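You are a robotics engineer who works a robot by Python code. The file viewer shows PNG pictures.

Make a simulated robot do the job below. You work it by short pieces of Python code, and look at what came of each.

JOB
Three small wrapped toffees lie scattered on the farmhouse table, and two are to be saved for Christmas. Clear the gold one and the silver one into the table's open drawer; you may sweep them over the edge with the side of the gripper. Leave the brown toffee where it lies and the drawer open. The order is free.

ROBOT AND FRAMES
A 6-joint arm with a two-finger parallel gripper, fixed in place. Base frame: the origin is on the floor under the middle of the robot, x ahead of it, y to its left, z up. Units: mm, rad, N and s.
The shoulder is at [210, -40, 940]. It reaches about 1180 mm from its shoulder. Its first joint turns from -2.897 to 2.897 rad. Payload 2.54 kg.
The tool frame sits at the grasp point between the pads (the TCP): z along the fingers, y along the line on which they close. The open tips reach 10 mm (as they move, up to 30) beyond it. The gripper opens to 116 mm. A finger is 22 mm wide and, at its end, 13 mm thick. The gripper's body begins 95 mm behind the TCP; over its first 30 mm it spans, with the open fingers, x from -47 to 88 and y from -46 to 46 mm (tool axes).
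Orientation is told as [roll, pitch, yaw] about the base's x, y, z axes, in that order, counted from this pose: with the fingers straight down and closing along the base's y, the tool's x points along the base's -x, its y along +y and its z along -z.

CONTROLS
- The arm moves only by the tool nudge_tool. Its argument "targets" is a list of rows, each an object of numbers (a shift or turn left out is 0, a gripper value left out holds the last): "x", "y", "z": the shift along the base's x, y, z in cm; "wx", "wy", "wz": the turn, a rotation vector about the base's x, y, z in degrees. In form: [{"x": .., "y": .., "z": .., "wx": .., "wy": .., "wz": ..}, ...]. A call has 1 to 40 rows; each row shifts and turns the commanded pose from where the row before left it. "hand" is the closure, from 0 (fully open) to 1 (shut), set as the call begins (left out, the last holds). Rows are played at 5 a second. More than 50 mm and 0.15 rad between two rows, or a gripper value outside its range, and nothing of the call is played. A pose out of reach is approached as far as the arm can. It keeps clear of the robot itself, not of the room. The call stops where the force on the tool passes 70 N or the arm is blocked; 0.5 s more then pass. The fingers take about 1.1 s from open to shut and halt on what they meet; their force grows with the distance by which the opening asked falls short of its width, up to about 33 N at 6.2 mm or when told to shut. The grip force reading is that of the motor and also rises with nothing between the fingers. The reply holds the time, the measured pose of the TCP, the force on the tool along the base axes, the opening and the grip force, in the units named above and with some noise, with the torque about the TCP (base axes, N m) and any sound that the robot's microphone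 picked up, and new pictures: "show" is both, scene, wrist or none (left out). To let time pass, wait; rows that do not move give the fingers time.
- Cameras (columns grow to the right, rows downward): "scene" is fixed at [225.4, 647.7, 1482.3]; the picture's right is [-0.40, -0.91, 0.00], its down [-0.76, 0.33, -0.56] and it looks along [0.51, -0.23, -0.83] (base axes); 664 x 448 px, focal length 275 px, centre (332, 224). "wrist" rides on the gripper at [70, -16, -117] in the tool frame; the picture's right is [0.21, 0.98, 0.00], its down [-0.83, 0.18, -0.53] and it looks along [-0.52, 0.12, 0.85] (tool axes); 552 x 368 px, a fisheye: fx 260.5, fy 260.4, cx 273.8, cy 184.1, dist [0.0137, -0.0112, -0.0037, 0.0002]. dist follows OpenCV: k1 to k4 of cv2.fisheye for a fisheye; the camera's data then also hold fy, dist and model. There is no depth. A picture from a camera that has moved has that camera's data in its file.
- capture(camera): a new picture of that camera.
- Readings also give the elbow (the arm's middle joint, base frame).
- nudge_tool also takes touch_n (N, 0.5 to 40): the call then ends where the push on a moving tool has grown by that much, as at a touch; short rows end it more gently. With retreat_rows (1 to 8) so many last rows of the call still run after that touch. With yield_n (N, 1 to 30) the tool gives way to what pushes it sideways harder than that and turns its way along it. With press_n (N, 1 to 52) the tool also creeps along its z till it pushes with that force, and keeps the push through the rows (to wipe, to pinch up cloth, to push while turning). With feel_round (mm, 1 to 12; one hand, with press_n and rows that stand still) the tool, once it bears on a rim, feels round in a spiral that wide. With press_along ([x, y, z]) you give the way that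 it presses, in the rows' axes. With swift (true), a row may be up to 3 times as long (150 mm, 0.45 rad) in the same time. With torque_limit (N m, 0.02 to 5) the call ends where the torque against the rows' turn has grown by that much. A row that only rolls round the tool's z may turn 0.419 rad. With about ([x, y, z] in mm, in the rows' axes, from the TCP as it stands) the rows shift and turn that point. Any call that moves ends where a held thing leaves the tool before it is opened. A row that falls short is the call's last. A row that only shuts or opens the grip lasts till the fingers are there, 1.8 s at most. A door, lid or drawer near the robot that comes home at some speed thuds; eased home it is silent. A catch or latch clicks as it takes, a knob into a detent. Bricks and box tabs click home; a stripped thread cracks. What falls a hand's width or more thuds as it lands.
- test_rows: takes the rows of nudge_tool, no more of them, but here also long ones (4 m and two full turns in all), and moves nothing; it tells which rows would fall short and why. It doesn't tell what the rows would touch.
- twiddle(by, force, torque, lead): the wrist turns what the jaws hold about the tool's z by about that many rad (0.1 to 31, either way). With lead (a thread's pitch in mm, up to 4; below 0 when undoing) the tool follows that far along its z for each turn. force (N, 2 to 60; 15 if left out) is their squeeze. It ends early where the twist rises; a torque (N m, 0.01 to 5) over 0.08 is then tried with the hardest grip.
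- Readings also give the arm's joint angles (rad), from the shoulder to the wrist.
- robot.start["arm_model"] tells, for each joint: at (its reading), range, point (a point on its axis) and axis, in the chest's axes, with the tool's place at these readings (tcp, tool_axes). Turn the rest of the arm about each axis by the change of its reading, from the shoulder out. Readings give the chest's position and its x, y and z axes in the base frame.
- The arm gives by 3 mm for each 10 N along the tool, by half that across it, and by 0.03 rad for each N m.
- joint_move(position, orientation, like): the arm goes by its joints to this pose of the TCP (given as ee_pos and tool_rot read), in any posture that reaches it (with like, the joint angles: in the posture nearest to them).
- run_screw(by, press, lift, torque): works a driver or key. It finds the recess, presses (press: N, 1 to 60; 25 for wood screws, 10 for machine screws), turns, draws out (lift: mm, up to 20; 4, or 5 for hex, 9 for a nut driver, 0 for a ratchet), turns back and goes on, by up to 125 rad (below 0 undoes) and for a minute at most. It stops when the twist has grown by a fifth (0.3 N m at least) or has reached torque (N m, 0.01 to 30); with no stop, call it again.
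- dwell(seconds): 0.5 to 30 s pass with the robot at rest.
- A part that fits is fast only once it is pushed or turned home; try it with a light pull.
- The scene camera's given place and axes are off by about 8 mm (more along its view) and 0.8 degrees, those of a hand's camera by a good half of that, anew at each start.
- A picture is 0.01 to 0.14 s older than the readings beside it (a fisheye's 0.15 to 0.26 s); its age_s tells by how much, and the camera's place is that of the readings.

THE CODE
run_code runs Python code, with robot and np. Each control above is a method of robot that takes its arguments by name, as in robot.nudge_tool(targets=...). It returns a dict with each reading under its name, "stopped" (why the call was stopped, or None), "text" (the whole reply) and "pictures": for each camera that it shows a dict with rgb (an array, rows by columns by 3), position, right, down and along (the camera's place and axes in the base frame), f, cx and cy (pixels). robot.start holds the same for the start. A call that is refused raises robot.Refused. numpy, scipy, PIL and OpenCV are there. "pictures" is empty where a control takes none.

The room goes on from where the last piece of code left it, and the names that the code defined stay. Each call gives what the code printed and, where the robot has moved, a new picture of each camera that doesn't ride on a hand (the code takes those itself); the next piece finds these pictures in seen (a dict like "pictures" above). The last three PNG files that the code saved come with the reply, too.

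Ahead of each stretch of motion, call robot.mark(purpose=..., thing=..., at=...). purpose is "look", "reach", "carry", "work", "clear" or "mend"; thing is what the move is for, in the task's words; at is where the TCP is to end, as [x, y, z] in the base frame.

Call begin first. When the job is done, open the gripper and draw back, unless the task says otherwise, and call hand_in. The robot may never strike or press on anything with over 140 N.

Request:
begin()

```text
The code runs in /workdir/runs/start0.
time: 0.0
ee_pos: [494.1, 56.4, 1009.3]
tool_rot: [0.001, -0.001, 0.001]
contact_force: [-1.4, 0.4, 0.9]
moment: [-0.01, -0.01, 0.01]
grip_width: 116.0
grasp_force: 0.2
joint angles: [-0.33, -0.428, 0.0, 1.801, 0.0, 1.571, 0.33]
elbow: [35.4, -98.7, 1345.8]
chest position: [210.8, -1.1, 939.2]
chest axes: [[1.0, 0.0, -0.0005], [0.0, 1.0, 0.0002], [0.0005, -0.0002, 1.0]]
at 0 s; pictures: scene
```

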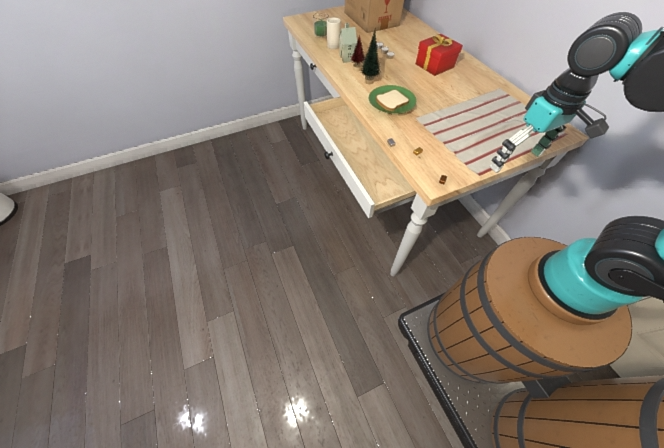

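```python
from PIL import Image
import cv2
print({k:(v if k not in('pictures',) else None) for k,v in robot.start.items()})
s=robot.capture(camera='scene'); w=robot.capture(camera='wrist')
print(s.keys())
S=s['pictures']['scene']; W=w['pictures']['wrist']
for P in (S,W): print({k:v for k,v in P.items() if k!='rgb'})
Image.fromarray(S['rgb']).crop((280,60,520,240)).resize((1440,1080),Image.LANCZOS).save('s.png')
Image.fromarray(W['rgb']).resize((1104,736),Image.LANCZOS).save('w.png')
```

```text
{'stopped': None, 'text': 'time: 0.0\nee_pos: [494.1, 56.4, 1009.3]\ntool_rot: [0.001, -0.001, 0.001]\ncontact_force: [-1.4, 0.4, 0.9]\nmoment: [-0.01, -0.01, 0.01]\ngrip_width: 116.0\ngrasp_force: 0.2\njoint angles: [-0.33, -0.428, 0.0, 1.801, 0.0, 1.571, 0.33]\nelbow: [35.4, -98.7, 1345.8]\nchest position: [210.8, -1.1, 939.2]\nchest axes: [[1.0, 0.0, -0.0005], [0.0, 1.0, 0.0002], [0.0005, -0.0002, 1.0]]', 'time': 0.0, 'ee_pos': [494.1, 56.4, 1009.3], 'tool_rot': [0.001, -0.001, 0.001], 'contact_force': [-1.4, 0.4, 0.9], 'moment': [-0.01, -0.01, 0.01], 'grip_width': 116.0, 'grasp_force': 0.2, 'joint angles': [-0.33, -0.428, 0.0, 1.801, 0.0, 1.571, 0.33], 'elbow': [35.4, -98.7, 1345.8], 'chest position': [210.8, -1.1, 939.2], 'chest axes': [[1.0, 0.0, -0.0005], [0.0, 1.0, 0.0002], [0.0005, -0.0002, 1.0]], 'pictures': None, 'arm_model': {'at': [-0.32952, -0.42848, 0.0, 1.80153, 0.00035, 1.57027, 0.32917], 'range': [[-2.86234, 2.86234], [-0.90757, 1.46608], [0.0, 0.0], [0.48869, 2.9147], [-2.86234, 2.86234], [-2.00713, 2.00713], [-3.00197, 3.00197]], 'point': [[-0.4, -39.9, -159.2], [-0.5, -39.8, 0.8], [-53.0, -57.8, 122.3], [-175.7, -99.6, 405.7], [188.0, 24.7, 315.6], [282.7, 57.1, 315.6], [282.7, 57.1, 250.6]], 'axis': [[0.0005, -0.0002, -1.0], [0.0, 0.0, 0.0], [0.0, 0.0, 0.0],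 [0.0, 0.0, 0.0], [0.9462, 0.3235, 0.0004], [-0.3235, 0.9462, 0.0001], [0.0008, 0.0004, -1.0]], 'slides': [False, False, False, False, False, False, False], 'tcp': [282.9, 57.2, 70.6], 'tool_axes': [[-1.0, -0.0002, -0.0008], [-0.0002, 1.0, 0.0004], [0.0008, 0.0004, -1.0]]}}
dict_keys(['stopped', 'text', 'taken', 'pictures'])
{'position': array([ 225.4,  647.7, 1482.3]), 'right': array([-0.4039, -0.9148,  0.    ]), 'down': array([-0.7584,  0.3349, -0.5592]), 'along': array([ 0.5115, -0.2259, -0.829 ]), 'f': 274.6, 'cx': 332.0, 'cy': 224.0, 'age_s': 0.095}
{'position': array([ 423.3,   40.1, 1125.4]), 'right': array([-0.2165,  0.9763,  0.0013]), 'down': array([0.8254, 0.1823, 0.5342]), 'along': array([ 0.5213,  0.1167, -0.8454]), 'f': 260.5, 'cx': 273.8, 'cy': 184.1, 'fy': 260.4, 'dist': array([ 0.0137, -0.0112, -0.0037,  0.0002]), 'model': 'fisheye', 'age_s': 0.199}
at 0 s; pictures: s.png, w.png
```

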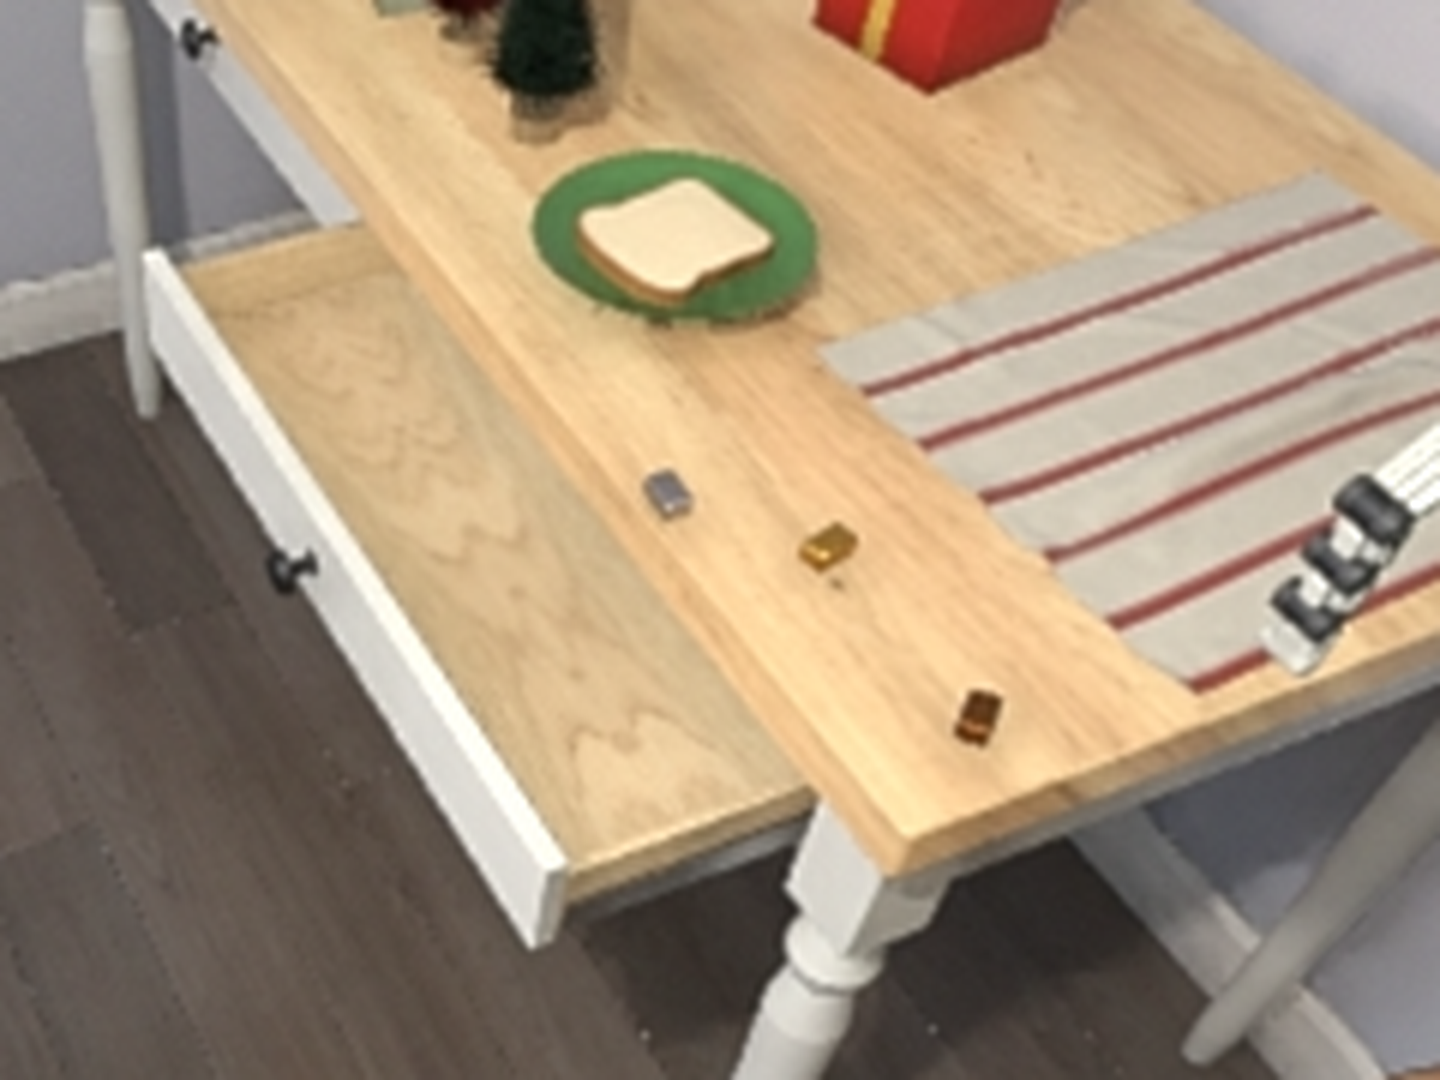

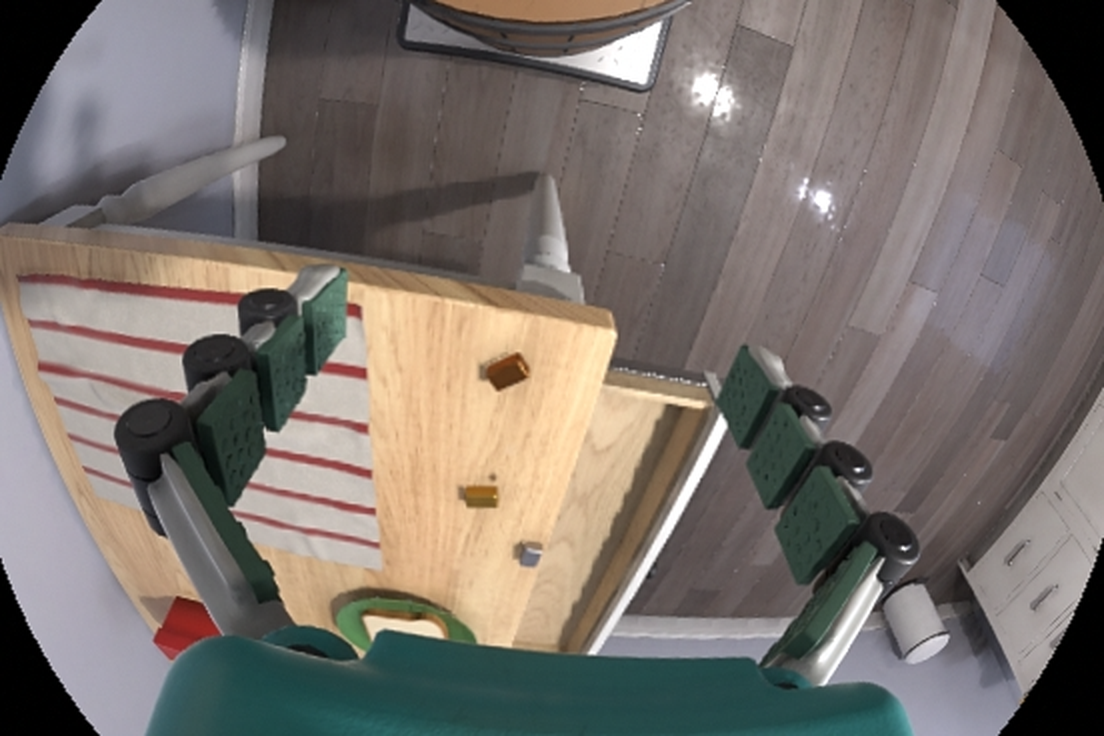

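```python
def ray(P,u,v):
    if P.get('model')=='fisheye':
        K=np.array([[P['f'],0,P['cx']],[0,P['fy'],P['cy']],[0,0,1.]])
        x,y=cv2.fisheye.undistortPoints(np.array([[[u,v]]],float),K,np.array(P['dist']))[0,0]
    else: x,y=(u-P['cx'])/P['f'],(v-P['cy'])/P['f']
    d=x*P['right']+y*P['down']+P['along']; return np.array(P['position'],float),d/np.linalg.norm(d)
def tri(*rs):
    A=sum(np.eye(3)-np.outer(d,d) for o,d in rs); b=sum((np.eye(3)-np.outer(d,d))@o for o,d in rs)
    p=np.linalg.solve(A,b); return p.round(1),[round(np.linalg.norm(np.cross(p-o,d)),1) for o,d in rs]
def onz(P,u,v,z):
    o,d=ray(P,u,v); return (o+d*(z-o[2])/d[2]).round(1)
def proj(P,p):
    d=np.array(p,float)-P['position']; c=np.array([d@P['right'],d@P['down'],d@P['along']])
    if P.get('model')=='fisheye':
        K=np.array([[P['f'],0,P['cx']],[0,P['fy'],P['cy']],[0,0,1.]])
        return cv2.fisheye.distortPoints(np.array([[c[:2]/c[2]]]),K,np.array(P['dist']))[0,0]
    return np.array([P['cx'],P['cy']])+P['f']*c[:2]/c[2]
sc=lambda u,v:(280+(u+.5)/6-.5,60+(v+.5)/6-.5)
wc=lambda u,v:((u+.5)/2-.5,(v+.5)/2-.5)
pts={'silver':((668,493),(530,553)),'gold':((828,546),(482,496)),'brown':((978,716),(507,371)),'corner':((905,838),(616,333)),'cloth':((818,349),(382,570)),'drawerfront':((556,866),(722,402))}
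for k,(a,b) in pts.items(): print(k,tri(ray(S,*sc(*a)),ray(W,*wc(*b))))
Image.fromarray(W['rgb']).crop((170,130,390,330)).resize((1320,1200),Image.LANCZOS).save('w.png')
```

```text
silver (array([881.3, 116.4, 791.7]), [np.float64(18.1), np.float64(18.1)])
gold (array([797.3,  54.6, 796.4]), [np.float64(16.9), np.float64(16.9)])
brown (array([645.9,  55.8, 803.2]), [np.float64(13.0), np.float64(13.0)])
corner (array([601.1, 130.5, 788.8]), [np.float64(10.3), np.float64(10.3)])
cloth (array([966.7, -47.3, 790.8]), [np.float64(19.7), np.float64(19.7)])
drawerfront (array([695.3, 280.1, 719.9]), [np.float64(17.9), np.float64(17.9)])
at 0 s; pictures: w.png
```

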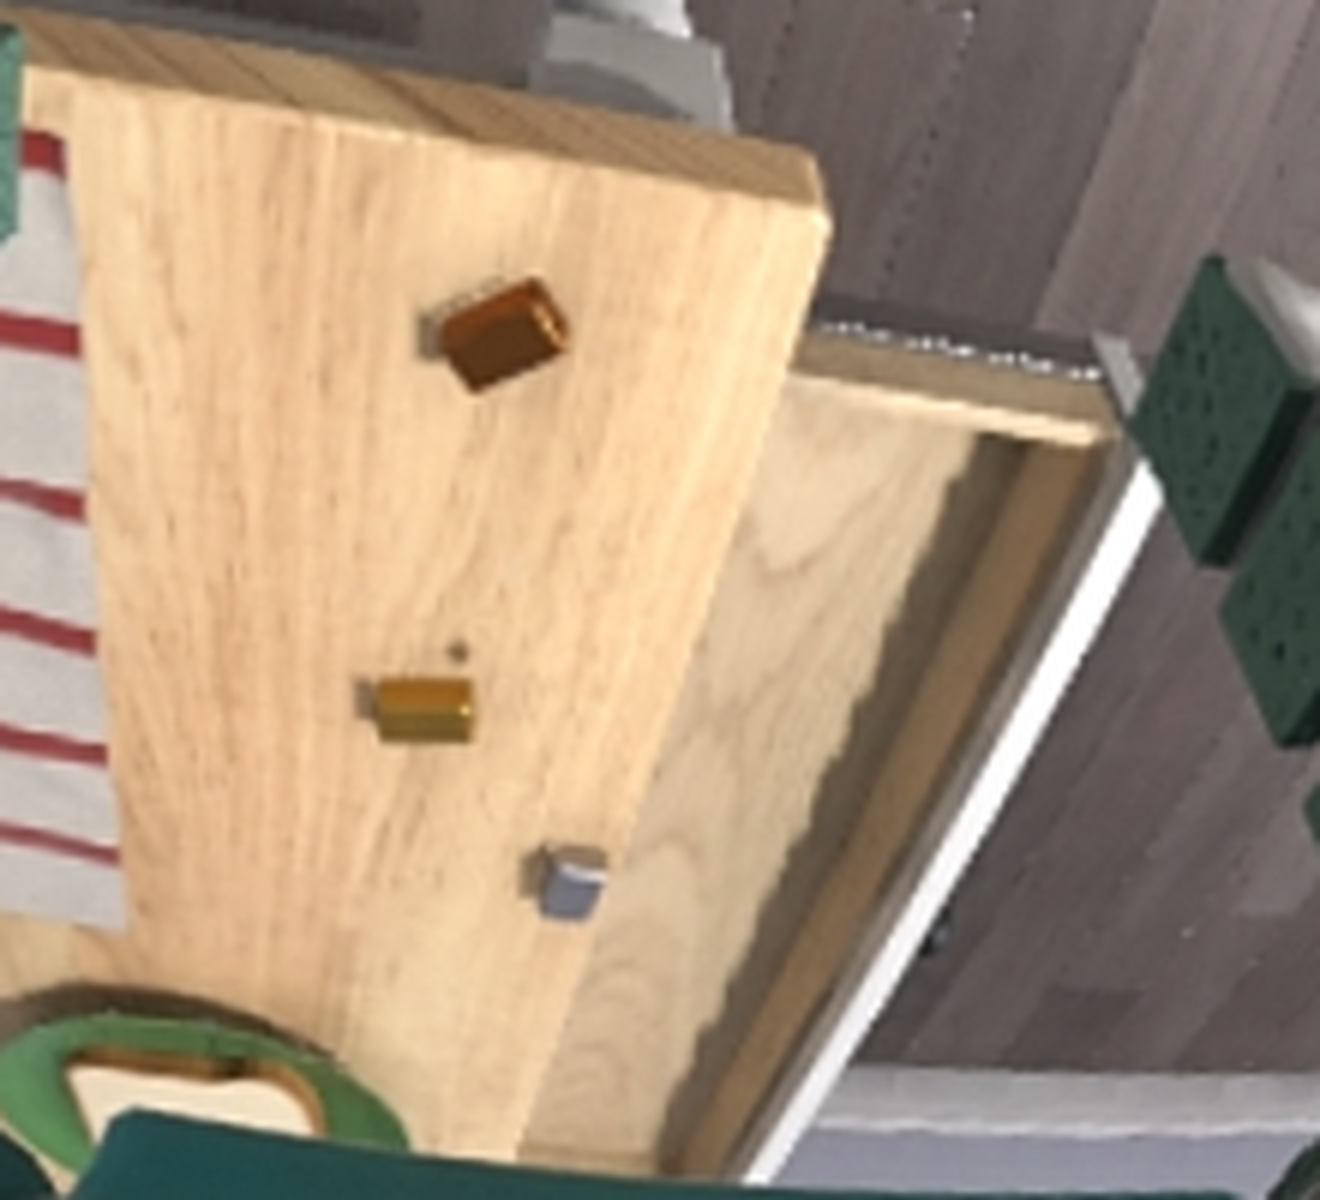

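```python
tcp=np.array(robot.start['ee_pos'])
for sx in(-11,11):
  for sy in(-58,58):
    p=tcp+[sx,sy,-10]; print(sx,sy,proj(W,p)*2+.5,(proj(S,p)-[280,60]+.5)*6-.5)
for z in (760,780,800):
  print(z)
  for k,(a,b) in pts.items(): print(' ',k,onz(S,*sc(*a),z),onz(W,*wc(*b),z))
print('leg',onz(S,393,274,0),onz(W,*wc(546,175),0))
print('leg2',onz(S,480,235,0),onz(W,*wc(283,141),0))
print('edge S',[onz(S,*sc(*a),780) for a in [(905,838),(560,410),(240,10),(1436,620)]])
w6=lambda u,v:(170+(u+.5)/6-.5,130+(v+.5)/6-.5)
print('edge W',[onz(W,*w6(*a),780) for a in [(830,225),(785,375),(640,805),(520,1150),(400,138),(60,80)]])
Image.fromarray(S['rgb']).resize((1992,1344),Image.LANCZOS).save('s.png')
```

```text
-11 -58 [349.36234346 274.18821452] [1503.41357613  639.95020675]
-11 58 [749.2452293  353.61423011] [1283.27444737  724.10231617]
11 -58 [347.06504313 343.15616196] [1462.81505189  605.76903266]
11 58 [721.58252709 412.16065179] [1244.80465892  687.14582482]
760
  silver [937.3  77.2 760. ] [893.2 123.8 760. ]
  gold [850.9   9.3 760. ] [811.6  58.3 760. ]
  brown [689.2  11.5 760. ] [658.2  57.6 760. ]
  corner [629. 106. 760.] [603.9 136.3 760. ]
  cloth [1028.9 -101.   760. ] [978.9 -45.6 760. ]
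  drawerfront [690.8 295.3 760. ] [649.5 251.  760. ]
780
  silver [917.6  93.  780. ] [867.4 119.3 780. ]
  gold [833.5  27.  780. ] [790.3  57.3 780. ]
  brown [676.4  29.2 780. ] [645.4  56.6 780. ]
  corner [617.9 121.  780. ] [594. 131. 780.]
  cloth [1006.7  -80.3  780. ] [948.5 -40.9 780. ]
  drawerfront [677.9 305.1 780. ] [637.1 239.5 780. ]
800
  silver [897.9 108.8 800. ] [841.7 114.7 800. ]
  gold [816.2  44.7 800. ] [769.1  56.3 800. ]
  brown [663.5  46.8 800. ] [632.5  55.7 800. ]
  corner [606.7 136.  800. ] [584.1 125.8 800. ]
  cloth [984.4 -59.6 800. ] [918.1 -36.2 800. ]
  drawerfront [665.  314.8 800. ] [624.7 228.  800. ]
leg [677.2  61.5   0. ] [637.9  84.5   0. ]
leg2 [ 684.  -580.6   -0. ] [ 650.3 -524.     0. ]
edge S [array([617.9, 121. , 780. ]), array([1020.1,  116.1,  780. ]), array([1607.6,  107.1,  780. ]), array([ 629.3, -272.4,  780. ])]
edge W [array([595.3, 131.7, 780. ]), array([641.9, 132.8, 780. ]), array([821.1, 133.8, 780. ]), array([1079. ,  136.9,  780. ]), array([594.6,  21.9, 780. ]), array([595.6, -65.4, 780. ])]
at 0 s; pictures: s.png
```

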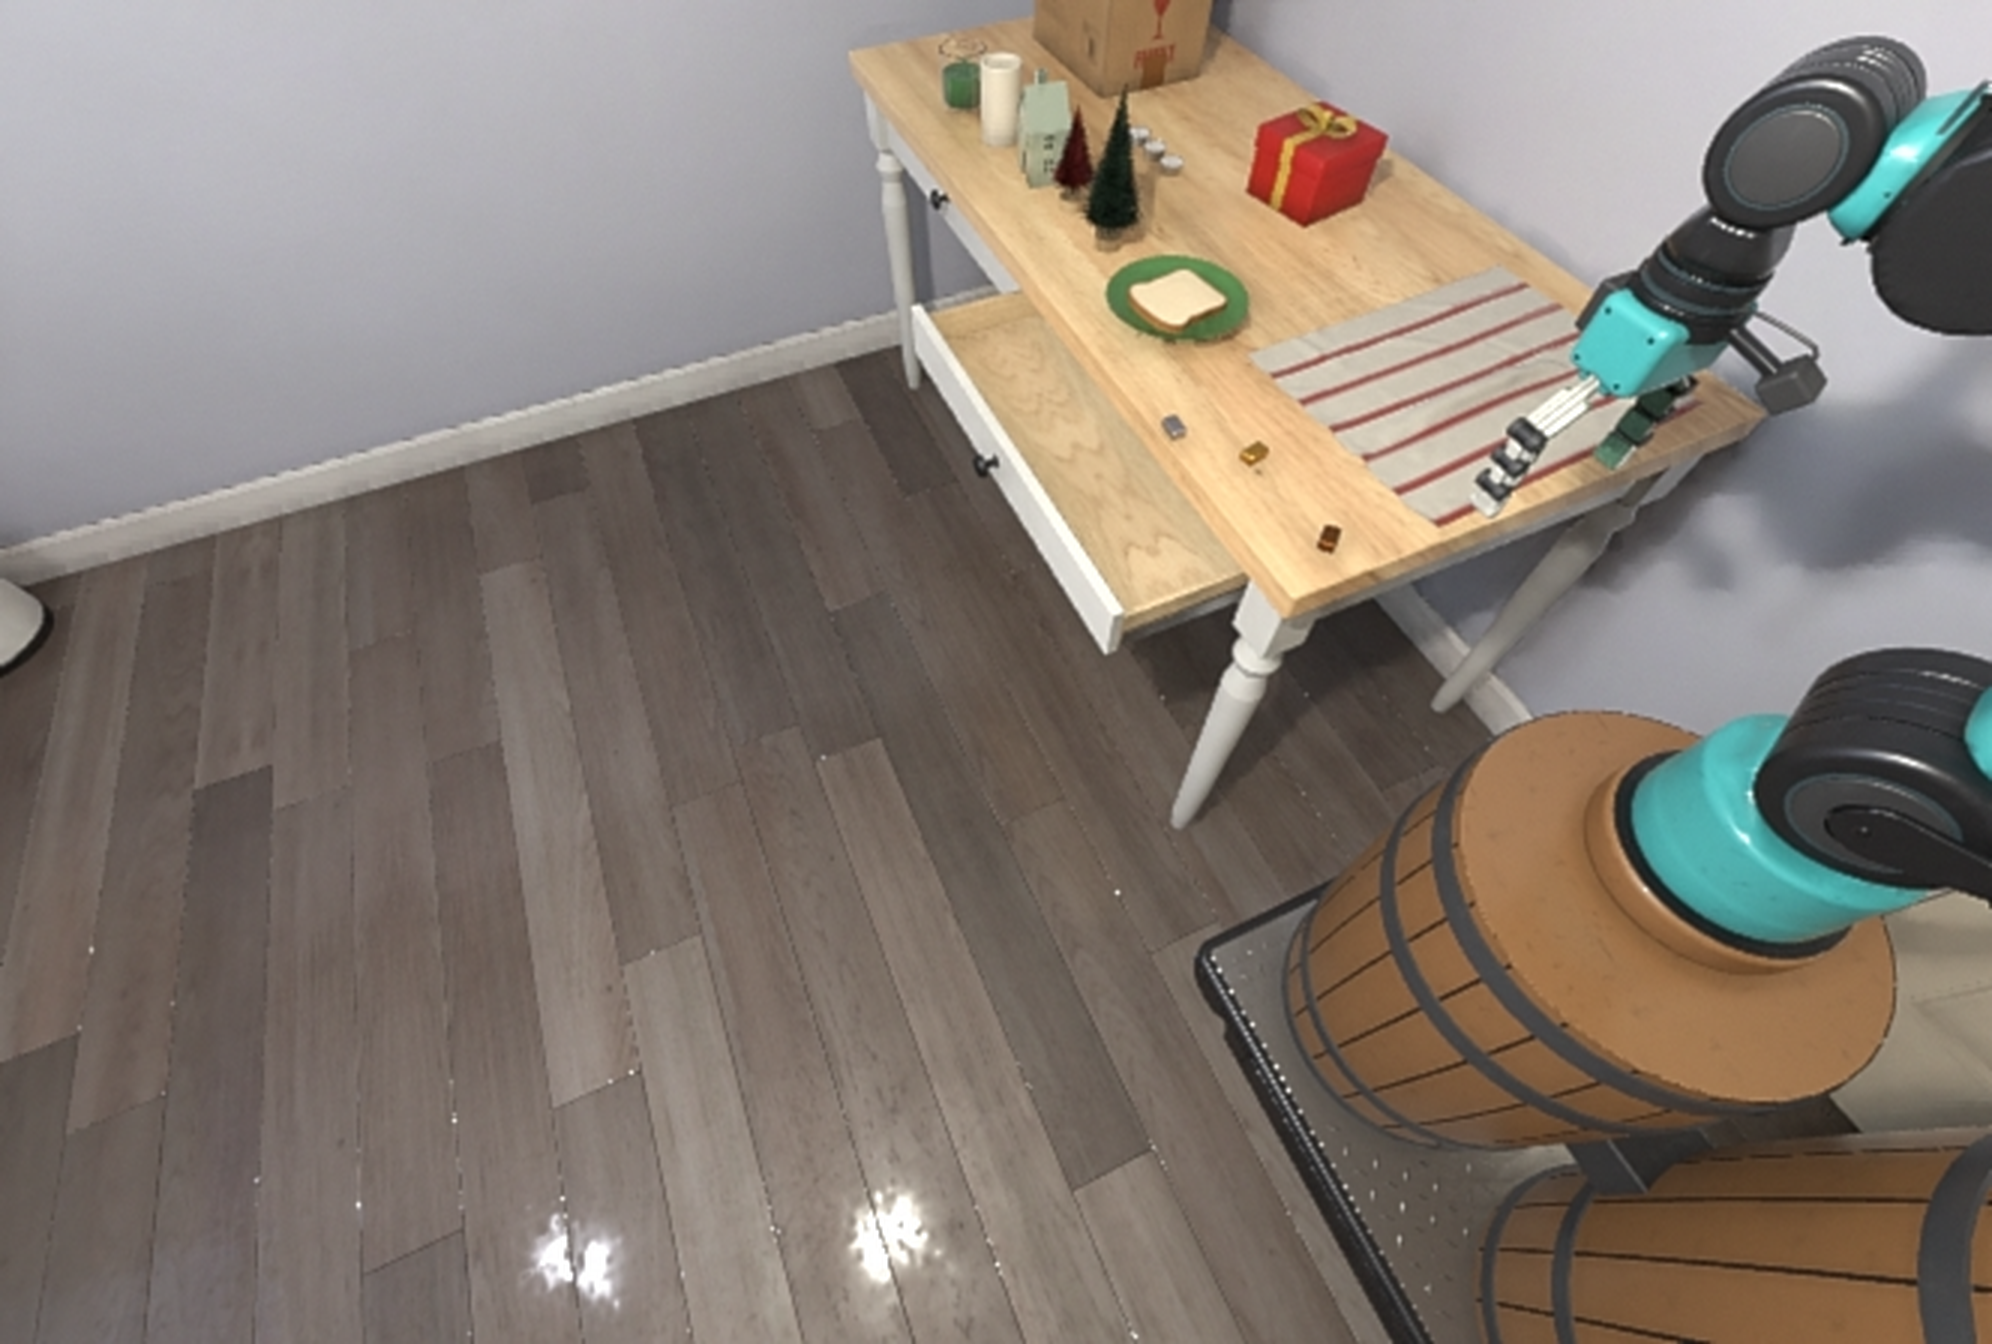

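```python
from scipy.optimize import least_squares
from scipy.spatial.transform import Rotation as Rot
def pert(P,x):
    Q=dict(P); R=Rot.from_rotvec(x[:3]).as_matrix()
    for k in('right','down','along'): Q[k]=R@P[k]
    Q['position']=P['position']+x[3:6]; return Q
s3=lambda u,v:((u+.5)/3-.5,(v+.5)/3-.5)
def res(x):
    S2=pert(S,x[:6]); W2=pert(W,x[6:12]); h=x[12]; r=[]
    def oz(P,uv,z):
        o,d=ray(P,*uv); return o+d*(z-o[2])/d[2]
    for k,dz in(('silver',7),('gold',7),('brown',7),('corner',0),('cloth',1)):
        a,b=pts[k]; r+=list((proj(S2,oz(W2,wc(*b),h+dz))-sc(*a))/.6)
    for a,b in(((1181,822),(546,178)),((1442,706),(279,143))):
        r+=list((proj(S2,oz(W2,wc(*b),0))-s3(*a))/1.2)
    r+=list((proj(S2,tcp+[0,64,-10])-sc(1285,655))/2)
    r+=list(x[:3]/.014)+list(x[3:6]/8)+list(x[6:9]/.007)+list(x[9:12]/3)
    return np.array(r)
o=least_squares(res,np.r_[np.zeros(12),770],x_scale=np.r_[[.01]*3,[5]*3,[.01]*3,[5]*3,5],diff_step=None)
print(o.x.round(3),o.fun.round(1))
im=Image.new('RGB',(1600,900))
im.paste(Image.fromarray(W['rgb']).crop((100,120,200,232)).resize((800,896),Image.LANCZOS),(0,0))
im.paste(Image.fromarray(W['rgb']).crop((345,160,445,272)).resize((800,896),Image.LANCZOS),(800,0))
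im.save('w.png')
```

```text
[ 1.30000e-02  1.80000e-02  9.00000e-03 -1.84700e+00  3.50000e-01
 -1.06500e+01  4.00000e-03 -2.00000e-03 -3.00000e-03  2.70000e-01
 -4.31000e-01  2.23900e+00  7.61168e+02] [ 0.4  0.3  0.2  0.5 -0.3  0.8  0.  -0.8 -0.5 -0.2  0.3 -0.4 -0.1 -0.4
  0.2 -0.2  0.9  1.3  0.6 -0.2  0.  -1.3  0.5 -0.3 -0.4  0.1 -0.1  0.7]
at 0 s; pictures: w.png
```

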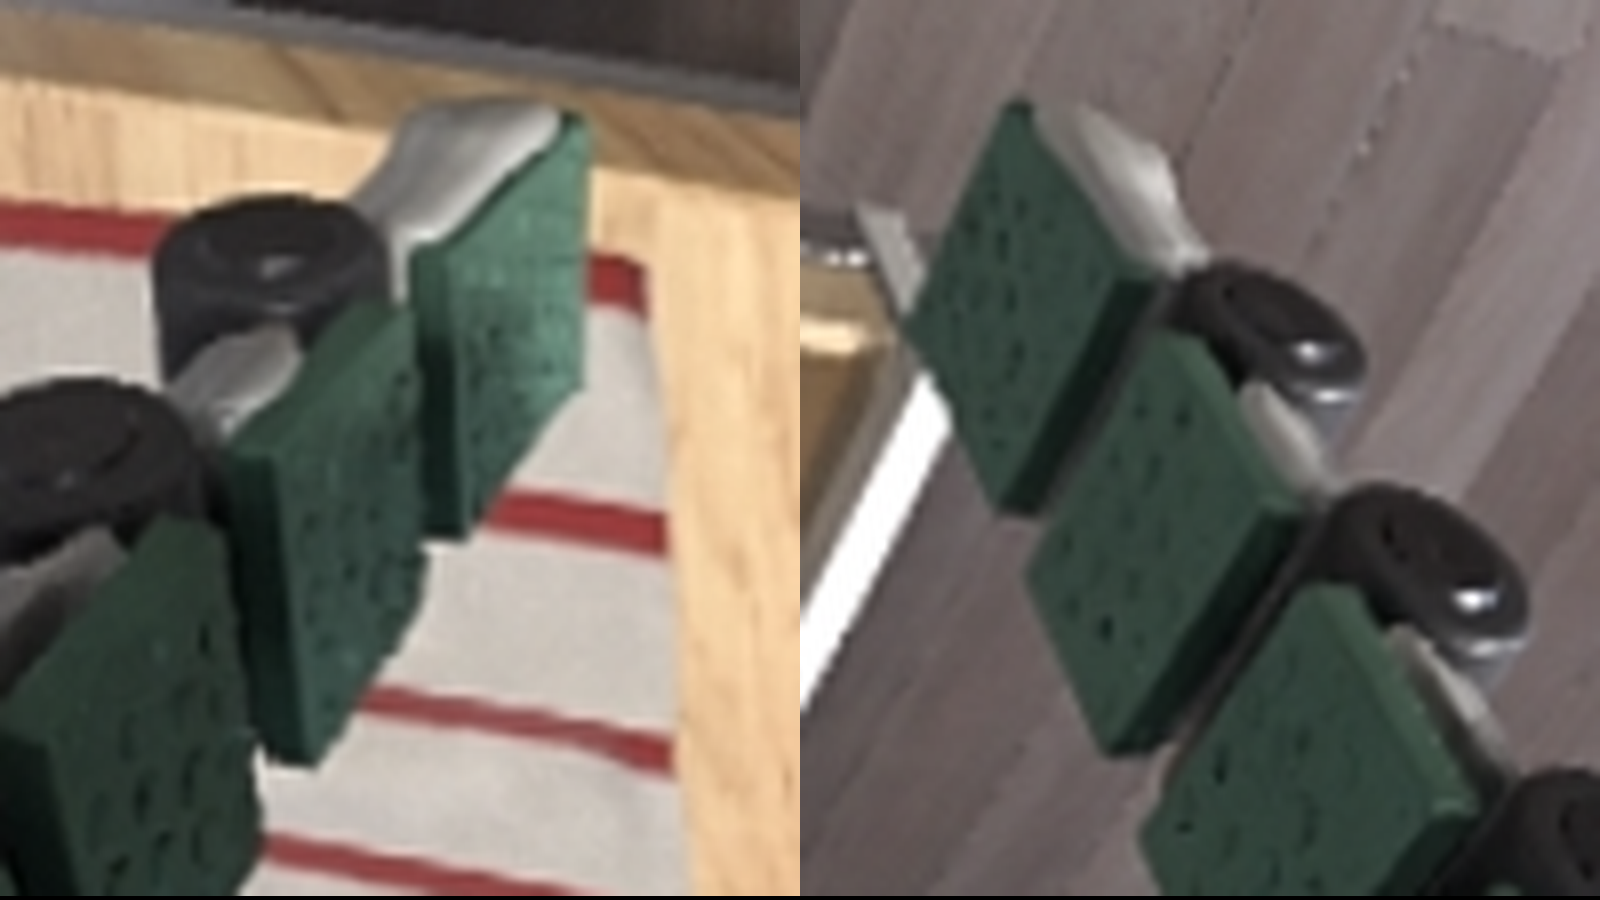

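```python
print([onz(W,*w6(*a),774) for a in[(378,708),(472,708),(380,742),(472,742)]])
cmd=dict(p=np.array(robot.start['ee_pos'],float),yaw=0.)
def rows_to(p,yaw=None,step=35,n=None,p0=None):
    p=np.array(p,float); d=p-(cmd['p'] if p0 is None else p0); dy=0 if yaw is None else yaw-cmd['yaw']
    if n is None: n=int(max(2,np.ceil(np.linalg.norm(d)*1.5/step),np.ceil(abs(dy)*1.5/8)))
    t=np.linspace(0,1,n+1); s=np.diff(3*t**2-2*t**3)
    return [dict(x=d[0]*a/10,y=d[1]*a/10,z=d[2]*a/10,wz=dy*a) for a in s]
def play(rows,**k):
    r=robot.nudge_tool(targets=rows,**k)
    if r['stopped']: cmd['p']=np.array(r['ee_pos'],float); cmd['yaw']=np.degrees(r['tool_rot'][2])
    else:
        cmd['p']=cmd['p']+10*np.array([[q.get(a,0) for a in'xyz'] for q in rows]).sum(0); cmd['yaw']+=sum(q.get('wz',0) for q in rows)
    print(r['text']); return r
def wpic(name='w.png'):
    P=robot.capture(camera='wrist')['pictures']['wrist']
    Image.fromarray(P['rgb']).resize((1656,1104),Image.LANCZOS).save(name); return P
goal=[806,22,850]
rows=rows_to(goal,-85,step=40)
t=robot.test_rows(targets=rows); print(t['text'])
```

```text
[array([800.2,  41.9, 774. ]), array([792.7,  71.8, 774. ]), array([816.5,  44.4, 774. ]), array([808.9,  74.3, 774. ])]
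every row is in reach
at 0 s; pictures: scene
```

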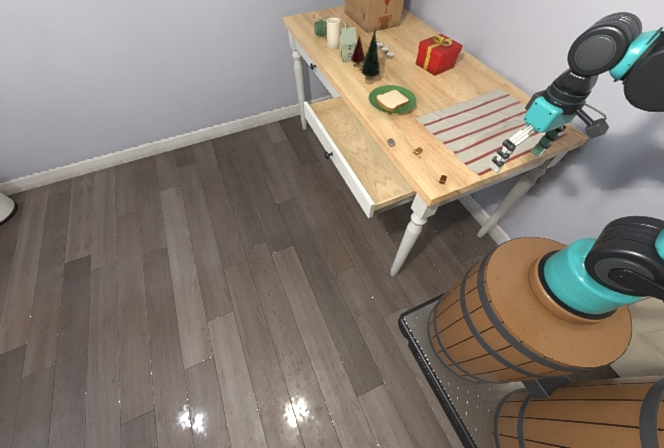

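```python
goal=[808,18,840]
robot.mark(purpose='reach',thing='gold toffee',at=[808,18,776])
r=play(rows_to(goal,-85,step=40),hand=0.95)
W1=wpic(); print({k:v for k,v in W1.items() if k!='rgb'})
```

```text
time: 4.3
ee_pos: [806.9, 19.3, 842.3]
tool_rot: [-0.003, 0.0, -1.475]
contact_force: [-0.1, -0.2, -0.2]
moment: [0.01, -0.03, -0.03]
grip_width: 5.2
grasp_force: 0.0
joint angles: [-0.099, 0.456, 0.0, 2.262, 0.0, 1.573, 1.576]
elbow: [403.8, -20.1, 1341.0]
joints allow a turn about the tool's z of: [1.396, -4.538]
chest position: [211.1, -1.0, 939.1]
chest axes: [[1.0, 0.0, -0.0009], [0.0, 1.0, 0.0001], [0.0009, -0.0001, 1.0]]
{'position': array([786.6,  87.1, 960.1]), 'right': array([ 0.9525,  0.3045, -0.0032]), 'down': array([ 0.2592, -0.8051,  0.5334]), 'along': array([ 0.1598, -0.5089, -0.8459]), 'f': 260.5, 'cx': 273.8, 'cy': 184.1, 'fy': 260.4, 'dist': array([ 0.0137, -0.0112, -0.0037,  0.0002]), 'model': 'fisheye', 'age_s': 0.211}
at 4 s; pictures: scene, w.png
```

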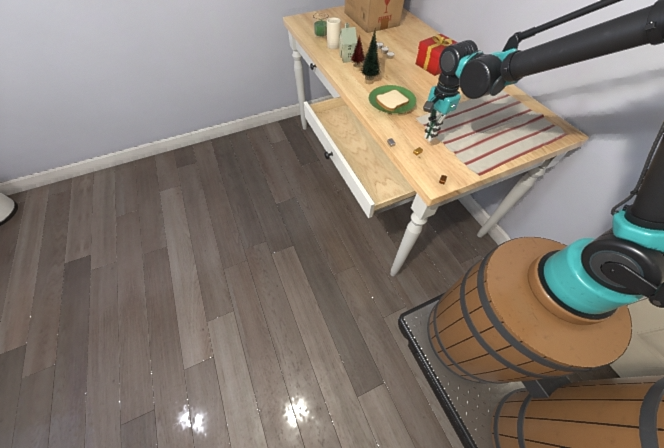

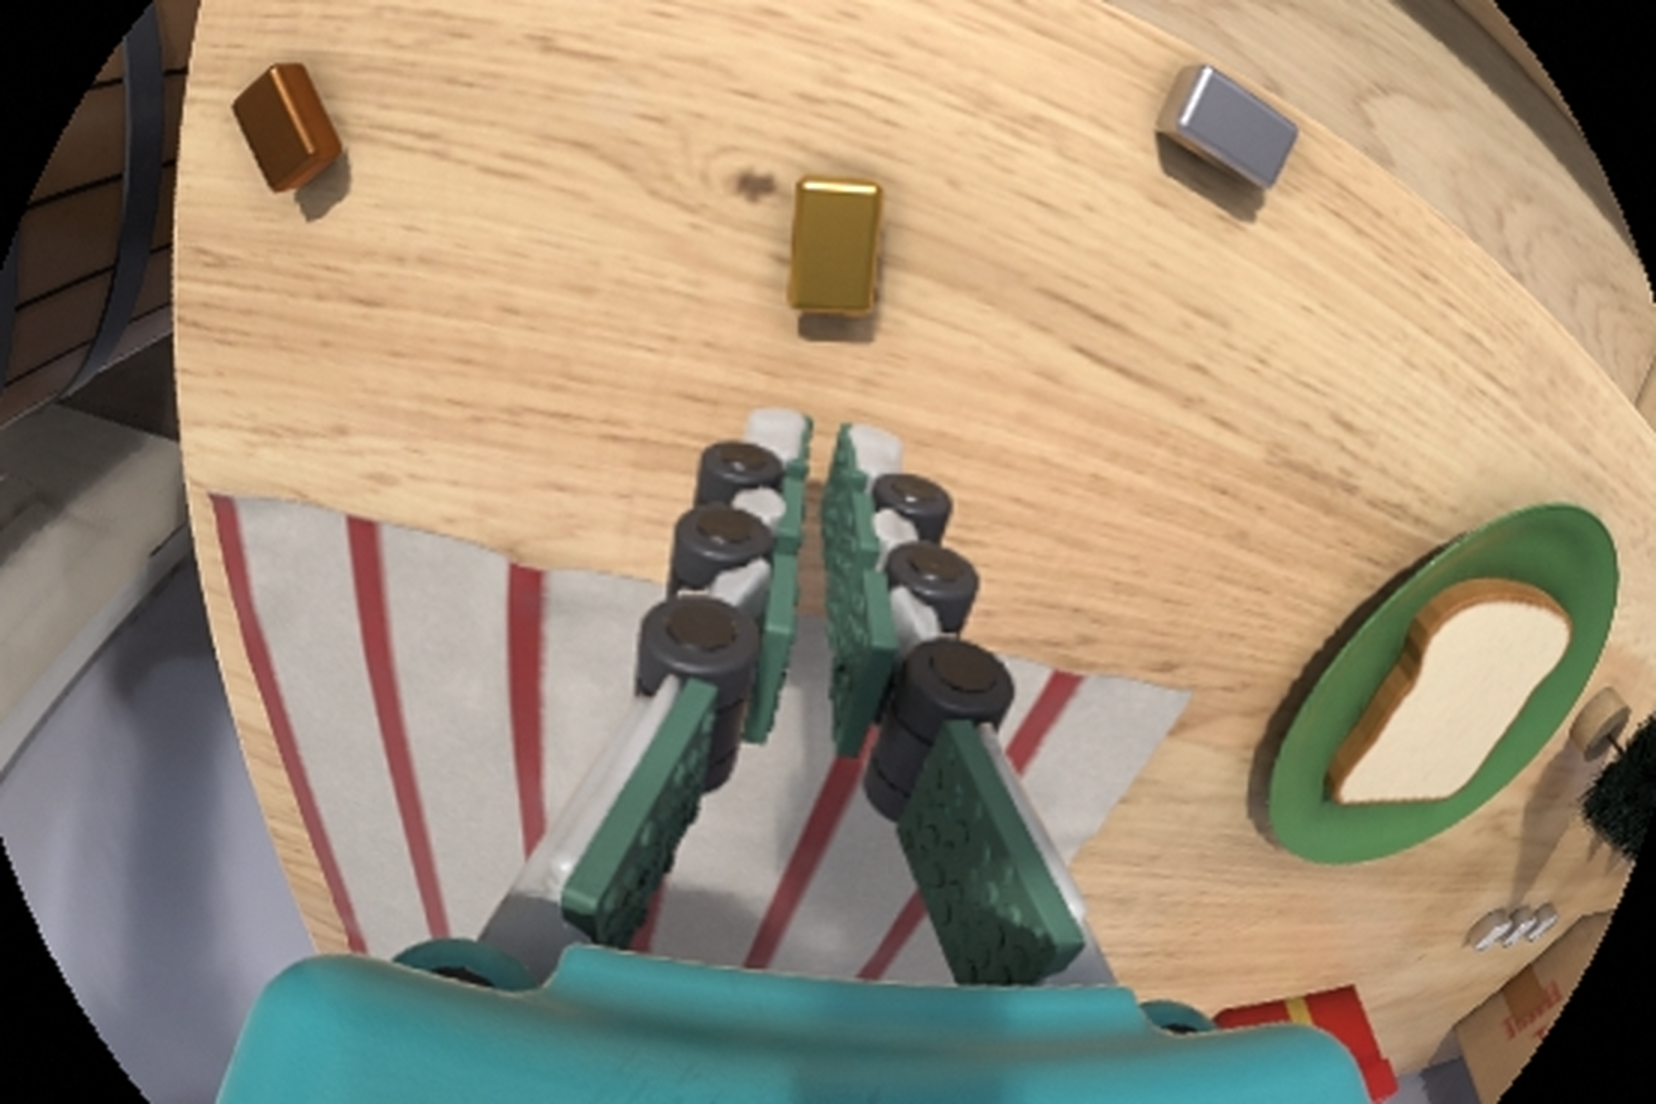

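```python
print('knot',tri(ray(W,*w6(458,652)),ray(W1,*s3(755,184))))
print('cloth',tri(ray(W,*w6(127,930)),ray(W1,*s3(1195,691))))
print('gold',tri(ray(W,*w6(425,724)),ray(W1,*s3(836,246))))
print('silver',tri(ray(W,*w6(573,895)),ray(W1,*s3(1238,126))))
print('brown',tri(ray(W,*w6(503,335)),ray(W1,*s3(288,127))))
# tip: ray hit with plane 11 mm in front of TCP
tcp=np.array(r['ee_pos']); yw=r['tool_rot'][2]; tx=-np.array([np.cos(yw),np.sin(yw),0])
for uv in((811,417),(842,424)):
    o,d=ray(W1,*s3(*uv)); t=((tcp+11*tx-o)@tx)/(d@tx); print('tip',(o+t*d-tcp).round(1))
for z in(761,):
  print('gold',[onz(W1,*s3(*a),z+12) for a in[(797,178),(883,181),(875,315),(788,310)]])
  print('silver',[onz(W1,*s3(*a),z+12) for a in[(1208,64),(1299,127),(1268,189),(1174,126)]])
  print('edge',[onz(W1,*s3(*a),z) for a in[(1110,2),(1400,187),(1650,440)]])
  print('cloth',[onz(W1,*s3(*a),z) for a in[(530,566),(810,617),(1070,672)]])
  print('plate',[onz(W1,*s3(*a),z+15) for a in[(1275,760),(1350,620),(1480,525)]])
```

```text
knot (array([776. ,  64.7, 766.2]), [np.float64(0.6), np.float64(0.6)])
cloth (array([970.8, -44.7, 765.3]), [np.float64(0.4), np.float64(0.4)])
gold (array([798.5,  58. , 778.9]), [np.float64(0.3), np.float64(0.3)])
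silver (array([878.9, 122.8, 778. ]), [np.float64(0.6), np.float64(0.6)])
brown (array([649. ,  57.6, 774.7]), [np.float64(0.4), np.float64(0.4)])
tip [ -4.9  10.6 -26.9]
tip [  1.4  11.2 -26.6]
gold [array([785.2,  70.3, 773. ]), array([804.3,  75.8, 773. ]), array([813.2,  43.9, 773. ]), array([792.7,  38.6, 773. ])]
silver [array([867.7, 135.2, 773. ]), array([898. , 133.3, 773. ]), array([896.5, 113.6, 773. ]), array([865.4, 116.1, 773. ])]
edge [array([842.6, 141. , 761. ]), array([946.2, 139.4, 761. ]), array([1157.3,  137.3,  761. ])]
cloth [array([736.8, -65.9, 761. ]), array([827.8, -56.7, 761. ]), array([921.1, -52.8, 761. ])]
plate [array([1022.3,  -61.1,  776. ]), array([1006.1,    6.7,  776. ]), array([1040.9,   59.5,  776. ])]
at 4 s; pictures: none, as the robot has not moved
```

```python
robot.mark(purpose='reach',thing='gold toffee',at=[803,20,796])
r=play(rows_to([803,20,804],n=4))
r=play([dict(z=-.2)]*10+[dict(z=.3)],touch_n=3,retreat_rows=1)
W2=wpic()
```

```text
time: 5.5
ee_pos: [803.1, 19.0, 804.7]
tool_rot: [-0.004, 0.002, -1.487]
contact_force: [0.4, 0.0, 0.4]
moment: [-0.01, -0.01, 0.02]
grip_width: 5.2
grasp_force: 0.1
joint angles: [-0.099, 0.506, 0.0, 2.354, 0.0, 1.573, 1.587]
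elbow: [421.9, -14.9, 1329.2]
joints allow a turn about the tool's z of: [1.396, -4.538]
chest position: [211.2, -1.0, 939.1]
chest axes: [[1.0, 0.0, -0.0009], [0.0, 1.0, 0.0001], [0.0009, -0.0001, 1.0]]
time: 7.6
ee_pos: [801.2, 20.7, 800.8]
tool_rot: [-0.003, 0.0, -1.486]
contact_force: [0.5, 0.0, -0.3]
moment: [0.0, -0.02, -0.01]
grip_width: 5.2
grasp_force: 0.1
joint angles: [-0.103, 0.511, 0.0, 2.363, 0.0, 1.573, 1.588]
elbow: [427.8, -17.2, 1326.8]
joints allow a turn about the tool's z of: [1.396, -4.538]
a touch in row 6; it went on from row 11
chest position: [211.2, -1.0, 939.1]
chest axes: [[1.0, 0.0, -0.0009], [0.0, 1.0, 0.0001], [0.0009, -0.0001, 1.0]]
at 8 s; pictures: scene, w.png
```

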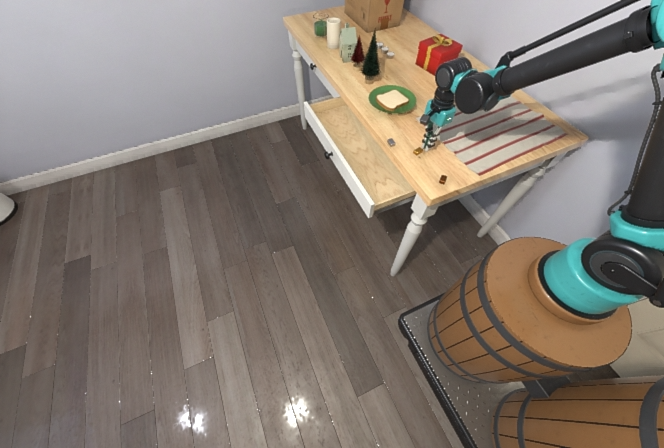

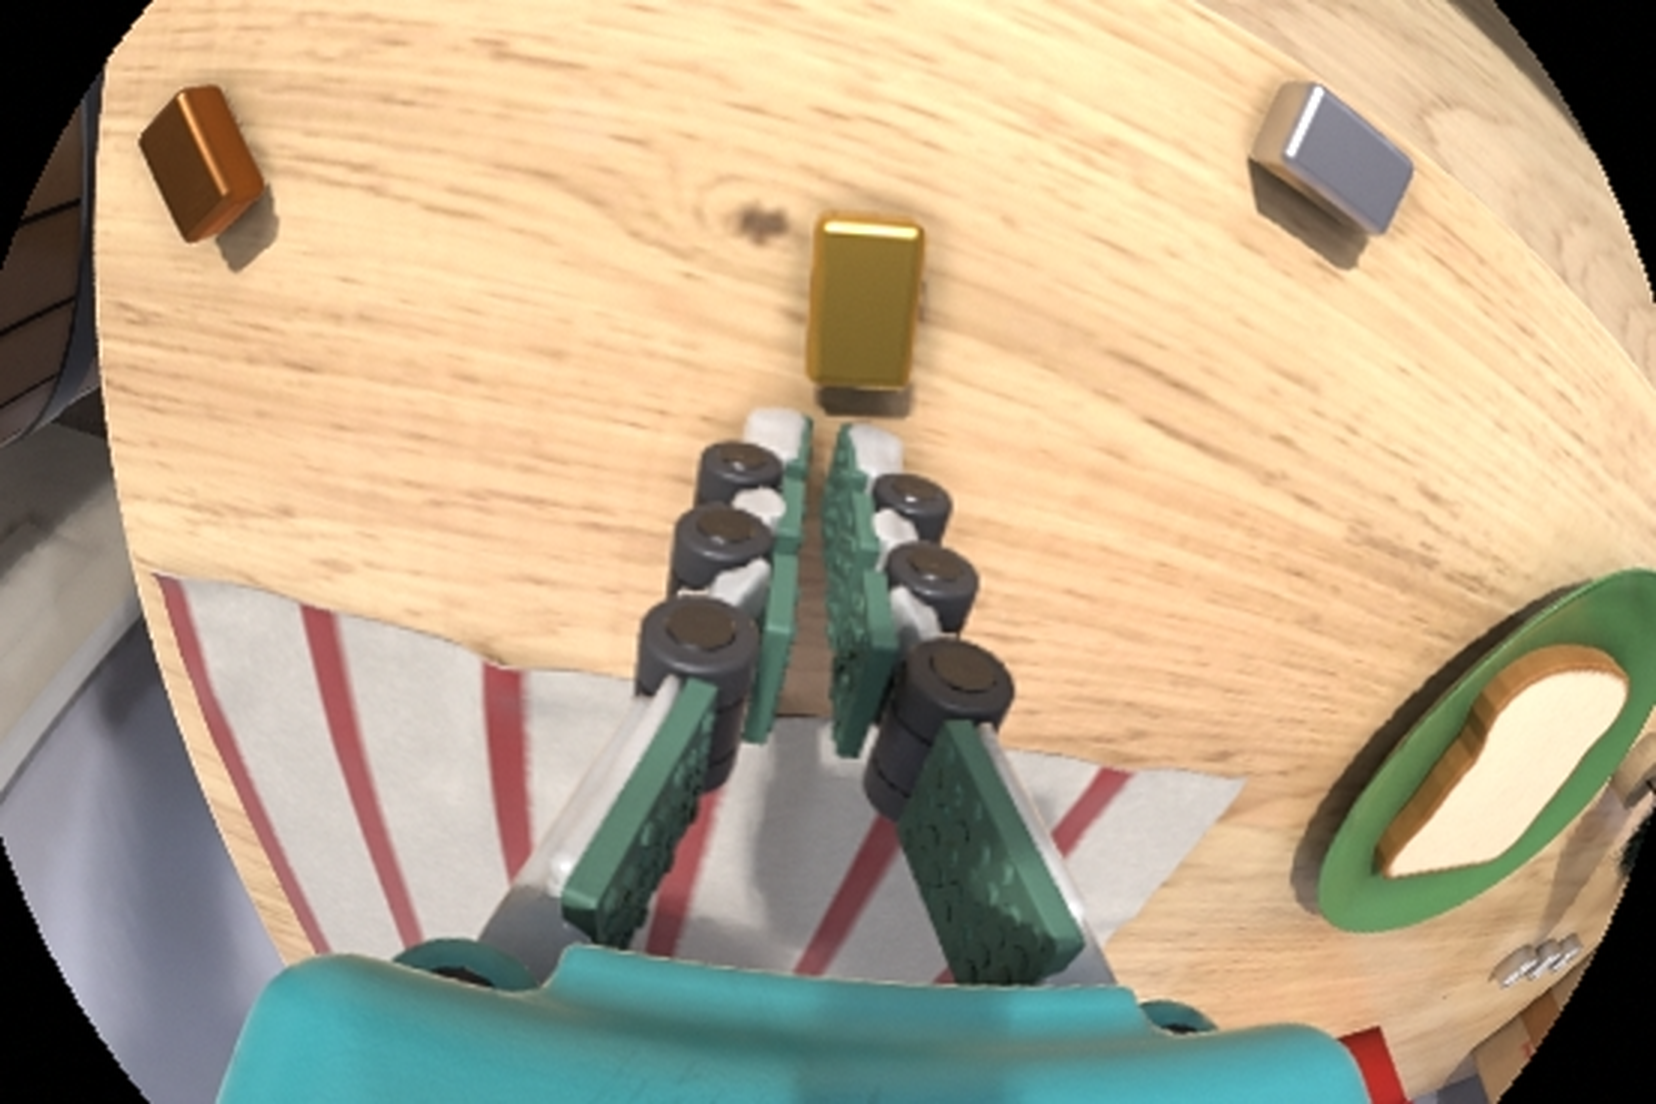

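```python
print(r['stopped'],cmd)
print('knot',tri(ray(W,*w6(458,652)),ray(W1,*s3(755,184)),ray(W2,*s3(762,222))))
print('cloth',tri(ray(W2,*s3(1248,779)),ray(W1,*s3(1195,691))),tri(ray(W2,*s3(153,574)),ray(W1,*s3(210,495))))
for z in(765,):
  print('gold',[onz(W2,*s3(*a),z+12) for a in[(818,213),(926,217),(910,390),(807,384)]])
  print('silver',[onz(W2,*s3(*a),z+12) for a in[(1318,83),(1414,165),(1381,236),(1281,158)]])
  print('edge',[onz(W2,*s3(*a),z) for a in[(1200,2),(1480,226),(1650,400)]])
```

```text
None {'p': array([803.,  20., 787.]), 'yaw': np.float64(-85.0)}
knot (array([776.1,  65.2, 765.9]), [np.float64(1.1), np.float64(0.2), np.float64(1.0)])
cloth (array([969.5, -43.4, 767.2]), [np.float64(0.3), np.float64(0.3)]) (array([614.1, -68.6, 770.6]), [np.float64(0.5), np.float64(0.5)])
gold [array([785.5,  72.4, 777. ]), array([804. ,  77.8, 777. ]), array([812.5,  45.3, 777. ]), array([793.3,  40.4, 777. ])]
silver [array([866.4, 135.3, 777. ]), array([896.5, 133. , 777. ]), array([895.4, 114.6, 777. ]), array([864.7, 116.8, 777. ])]
edge [array([842. , 140.8, 765. ]), array([934.3, 135.5, 765. ]), array([1053.8,  137.4,  765. ])]
at 8 s; pictures: none, as the robot has not moved
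```

```python
cmd['p']=np.array(r['ee_pos'],float)
goal=[793,136,799.3]
robot.mark(purpose='work',thing='gold toffee',at=goal)
rows=rows_to([793,136,cmd['p'][2]],n=13)
rows[0]['z']-=.07; rows[1]['z']-=.08
r=play(rows)
W3=wpic()
```

```text
time: 10.5
ee_pos: [793.5, 137.5, 799.7]
tool_rot: [-0.003, -0.002, -1.486]
contact_force: [0.0, 0.1, -0.2]
moment: [0.0, 0.02, -0.01]
grip_width: 5.2
grasp_force: 0.0
joint angles: [-0.295, 0.538, 0.0, 2.347, 0.0, 1.574, 1.78]
elbow: [426.1, 27.4, 1322.4]
joints allow a turn about the tool's z of: [1.222, -4.712]
chest position: [211.2, -0.6, 939.1]
chest axes: [[1.0, 0.0, -0.0009], [0.0, 1.0, -0.0003], [0.0009, 0.0003, 1.0]]
heard: thud
at 11 s; pictures: scene, w.png
```

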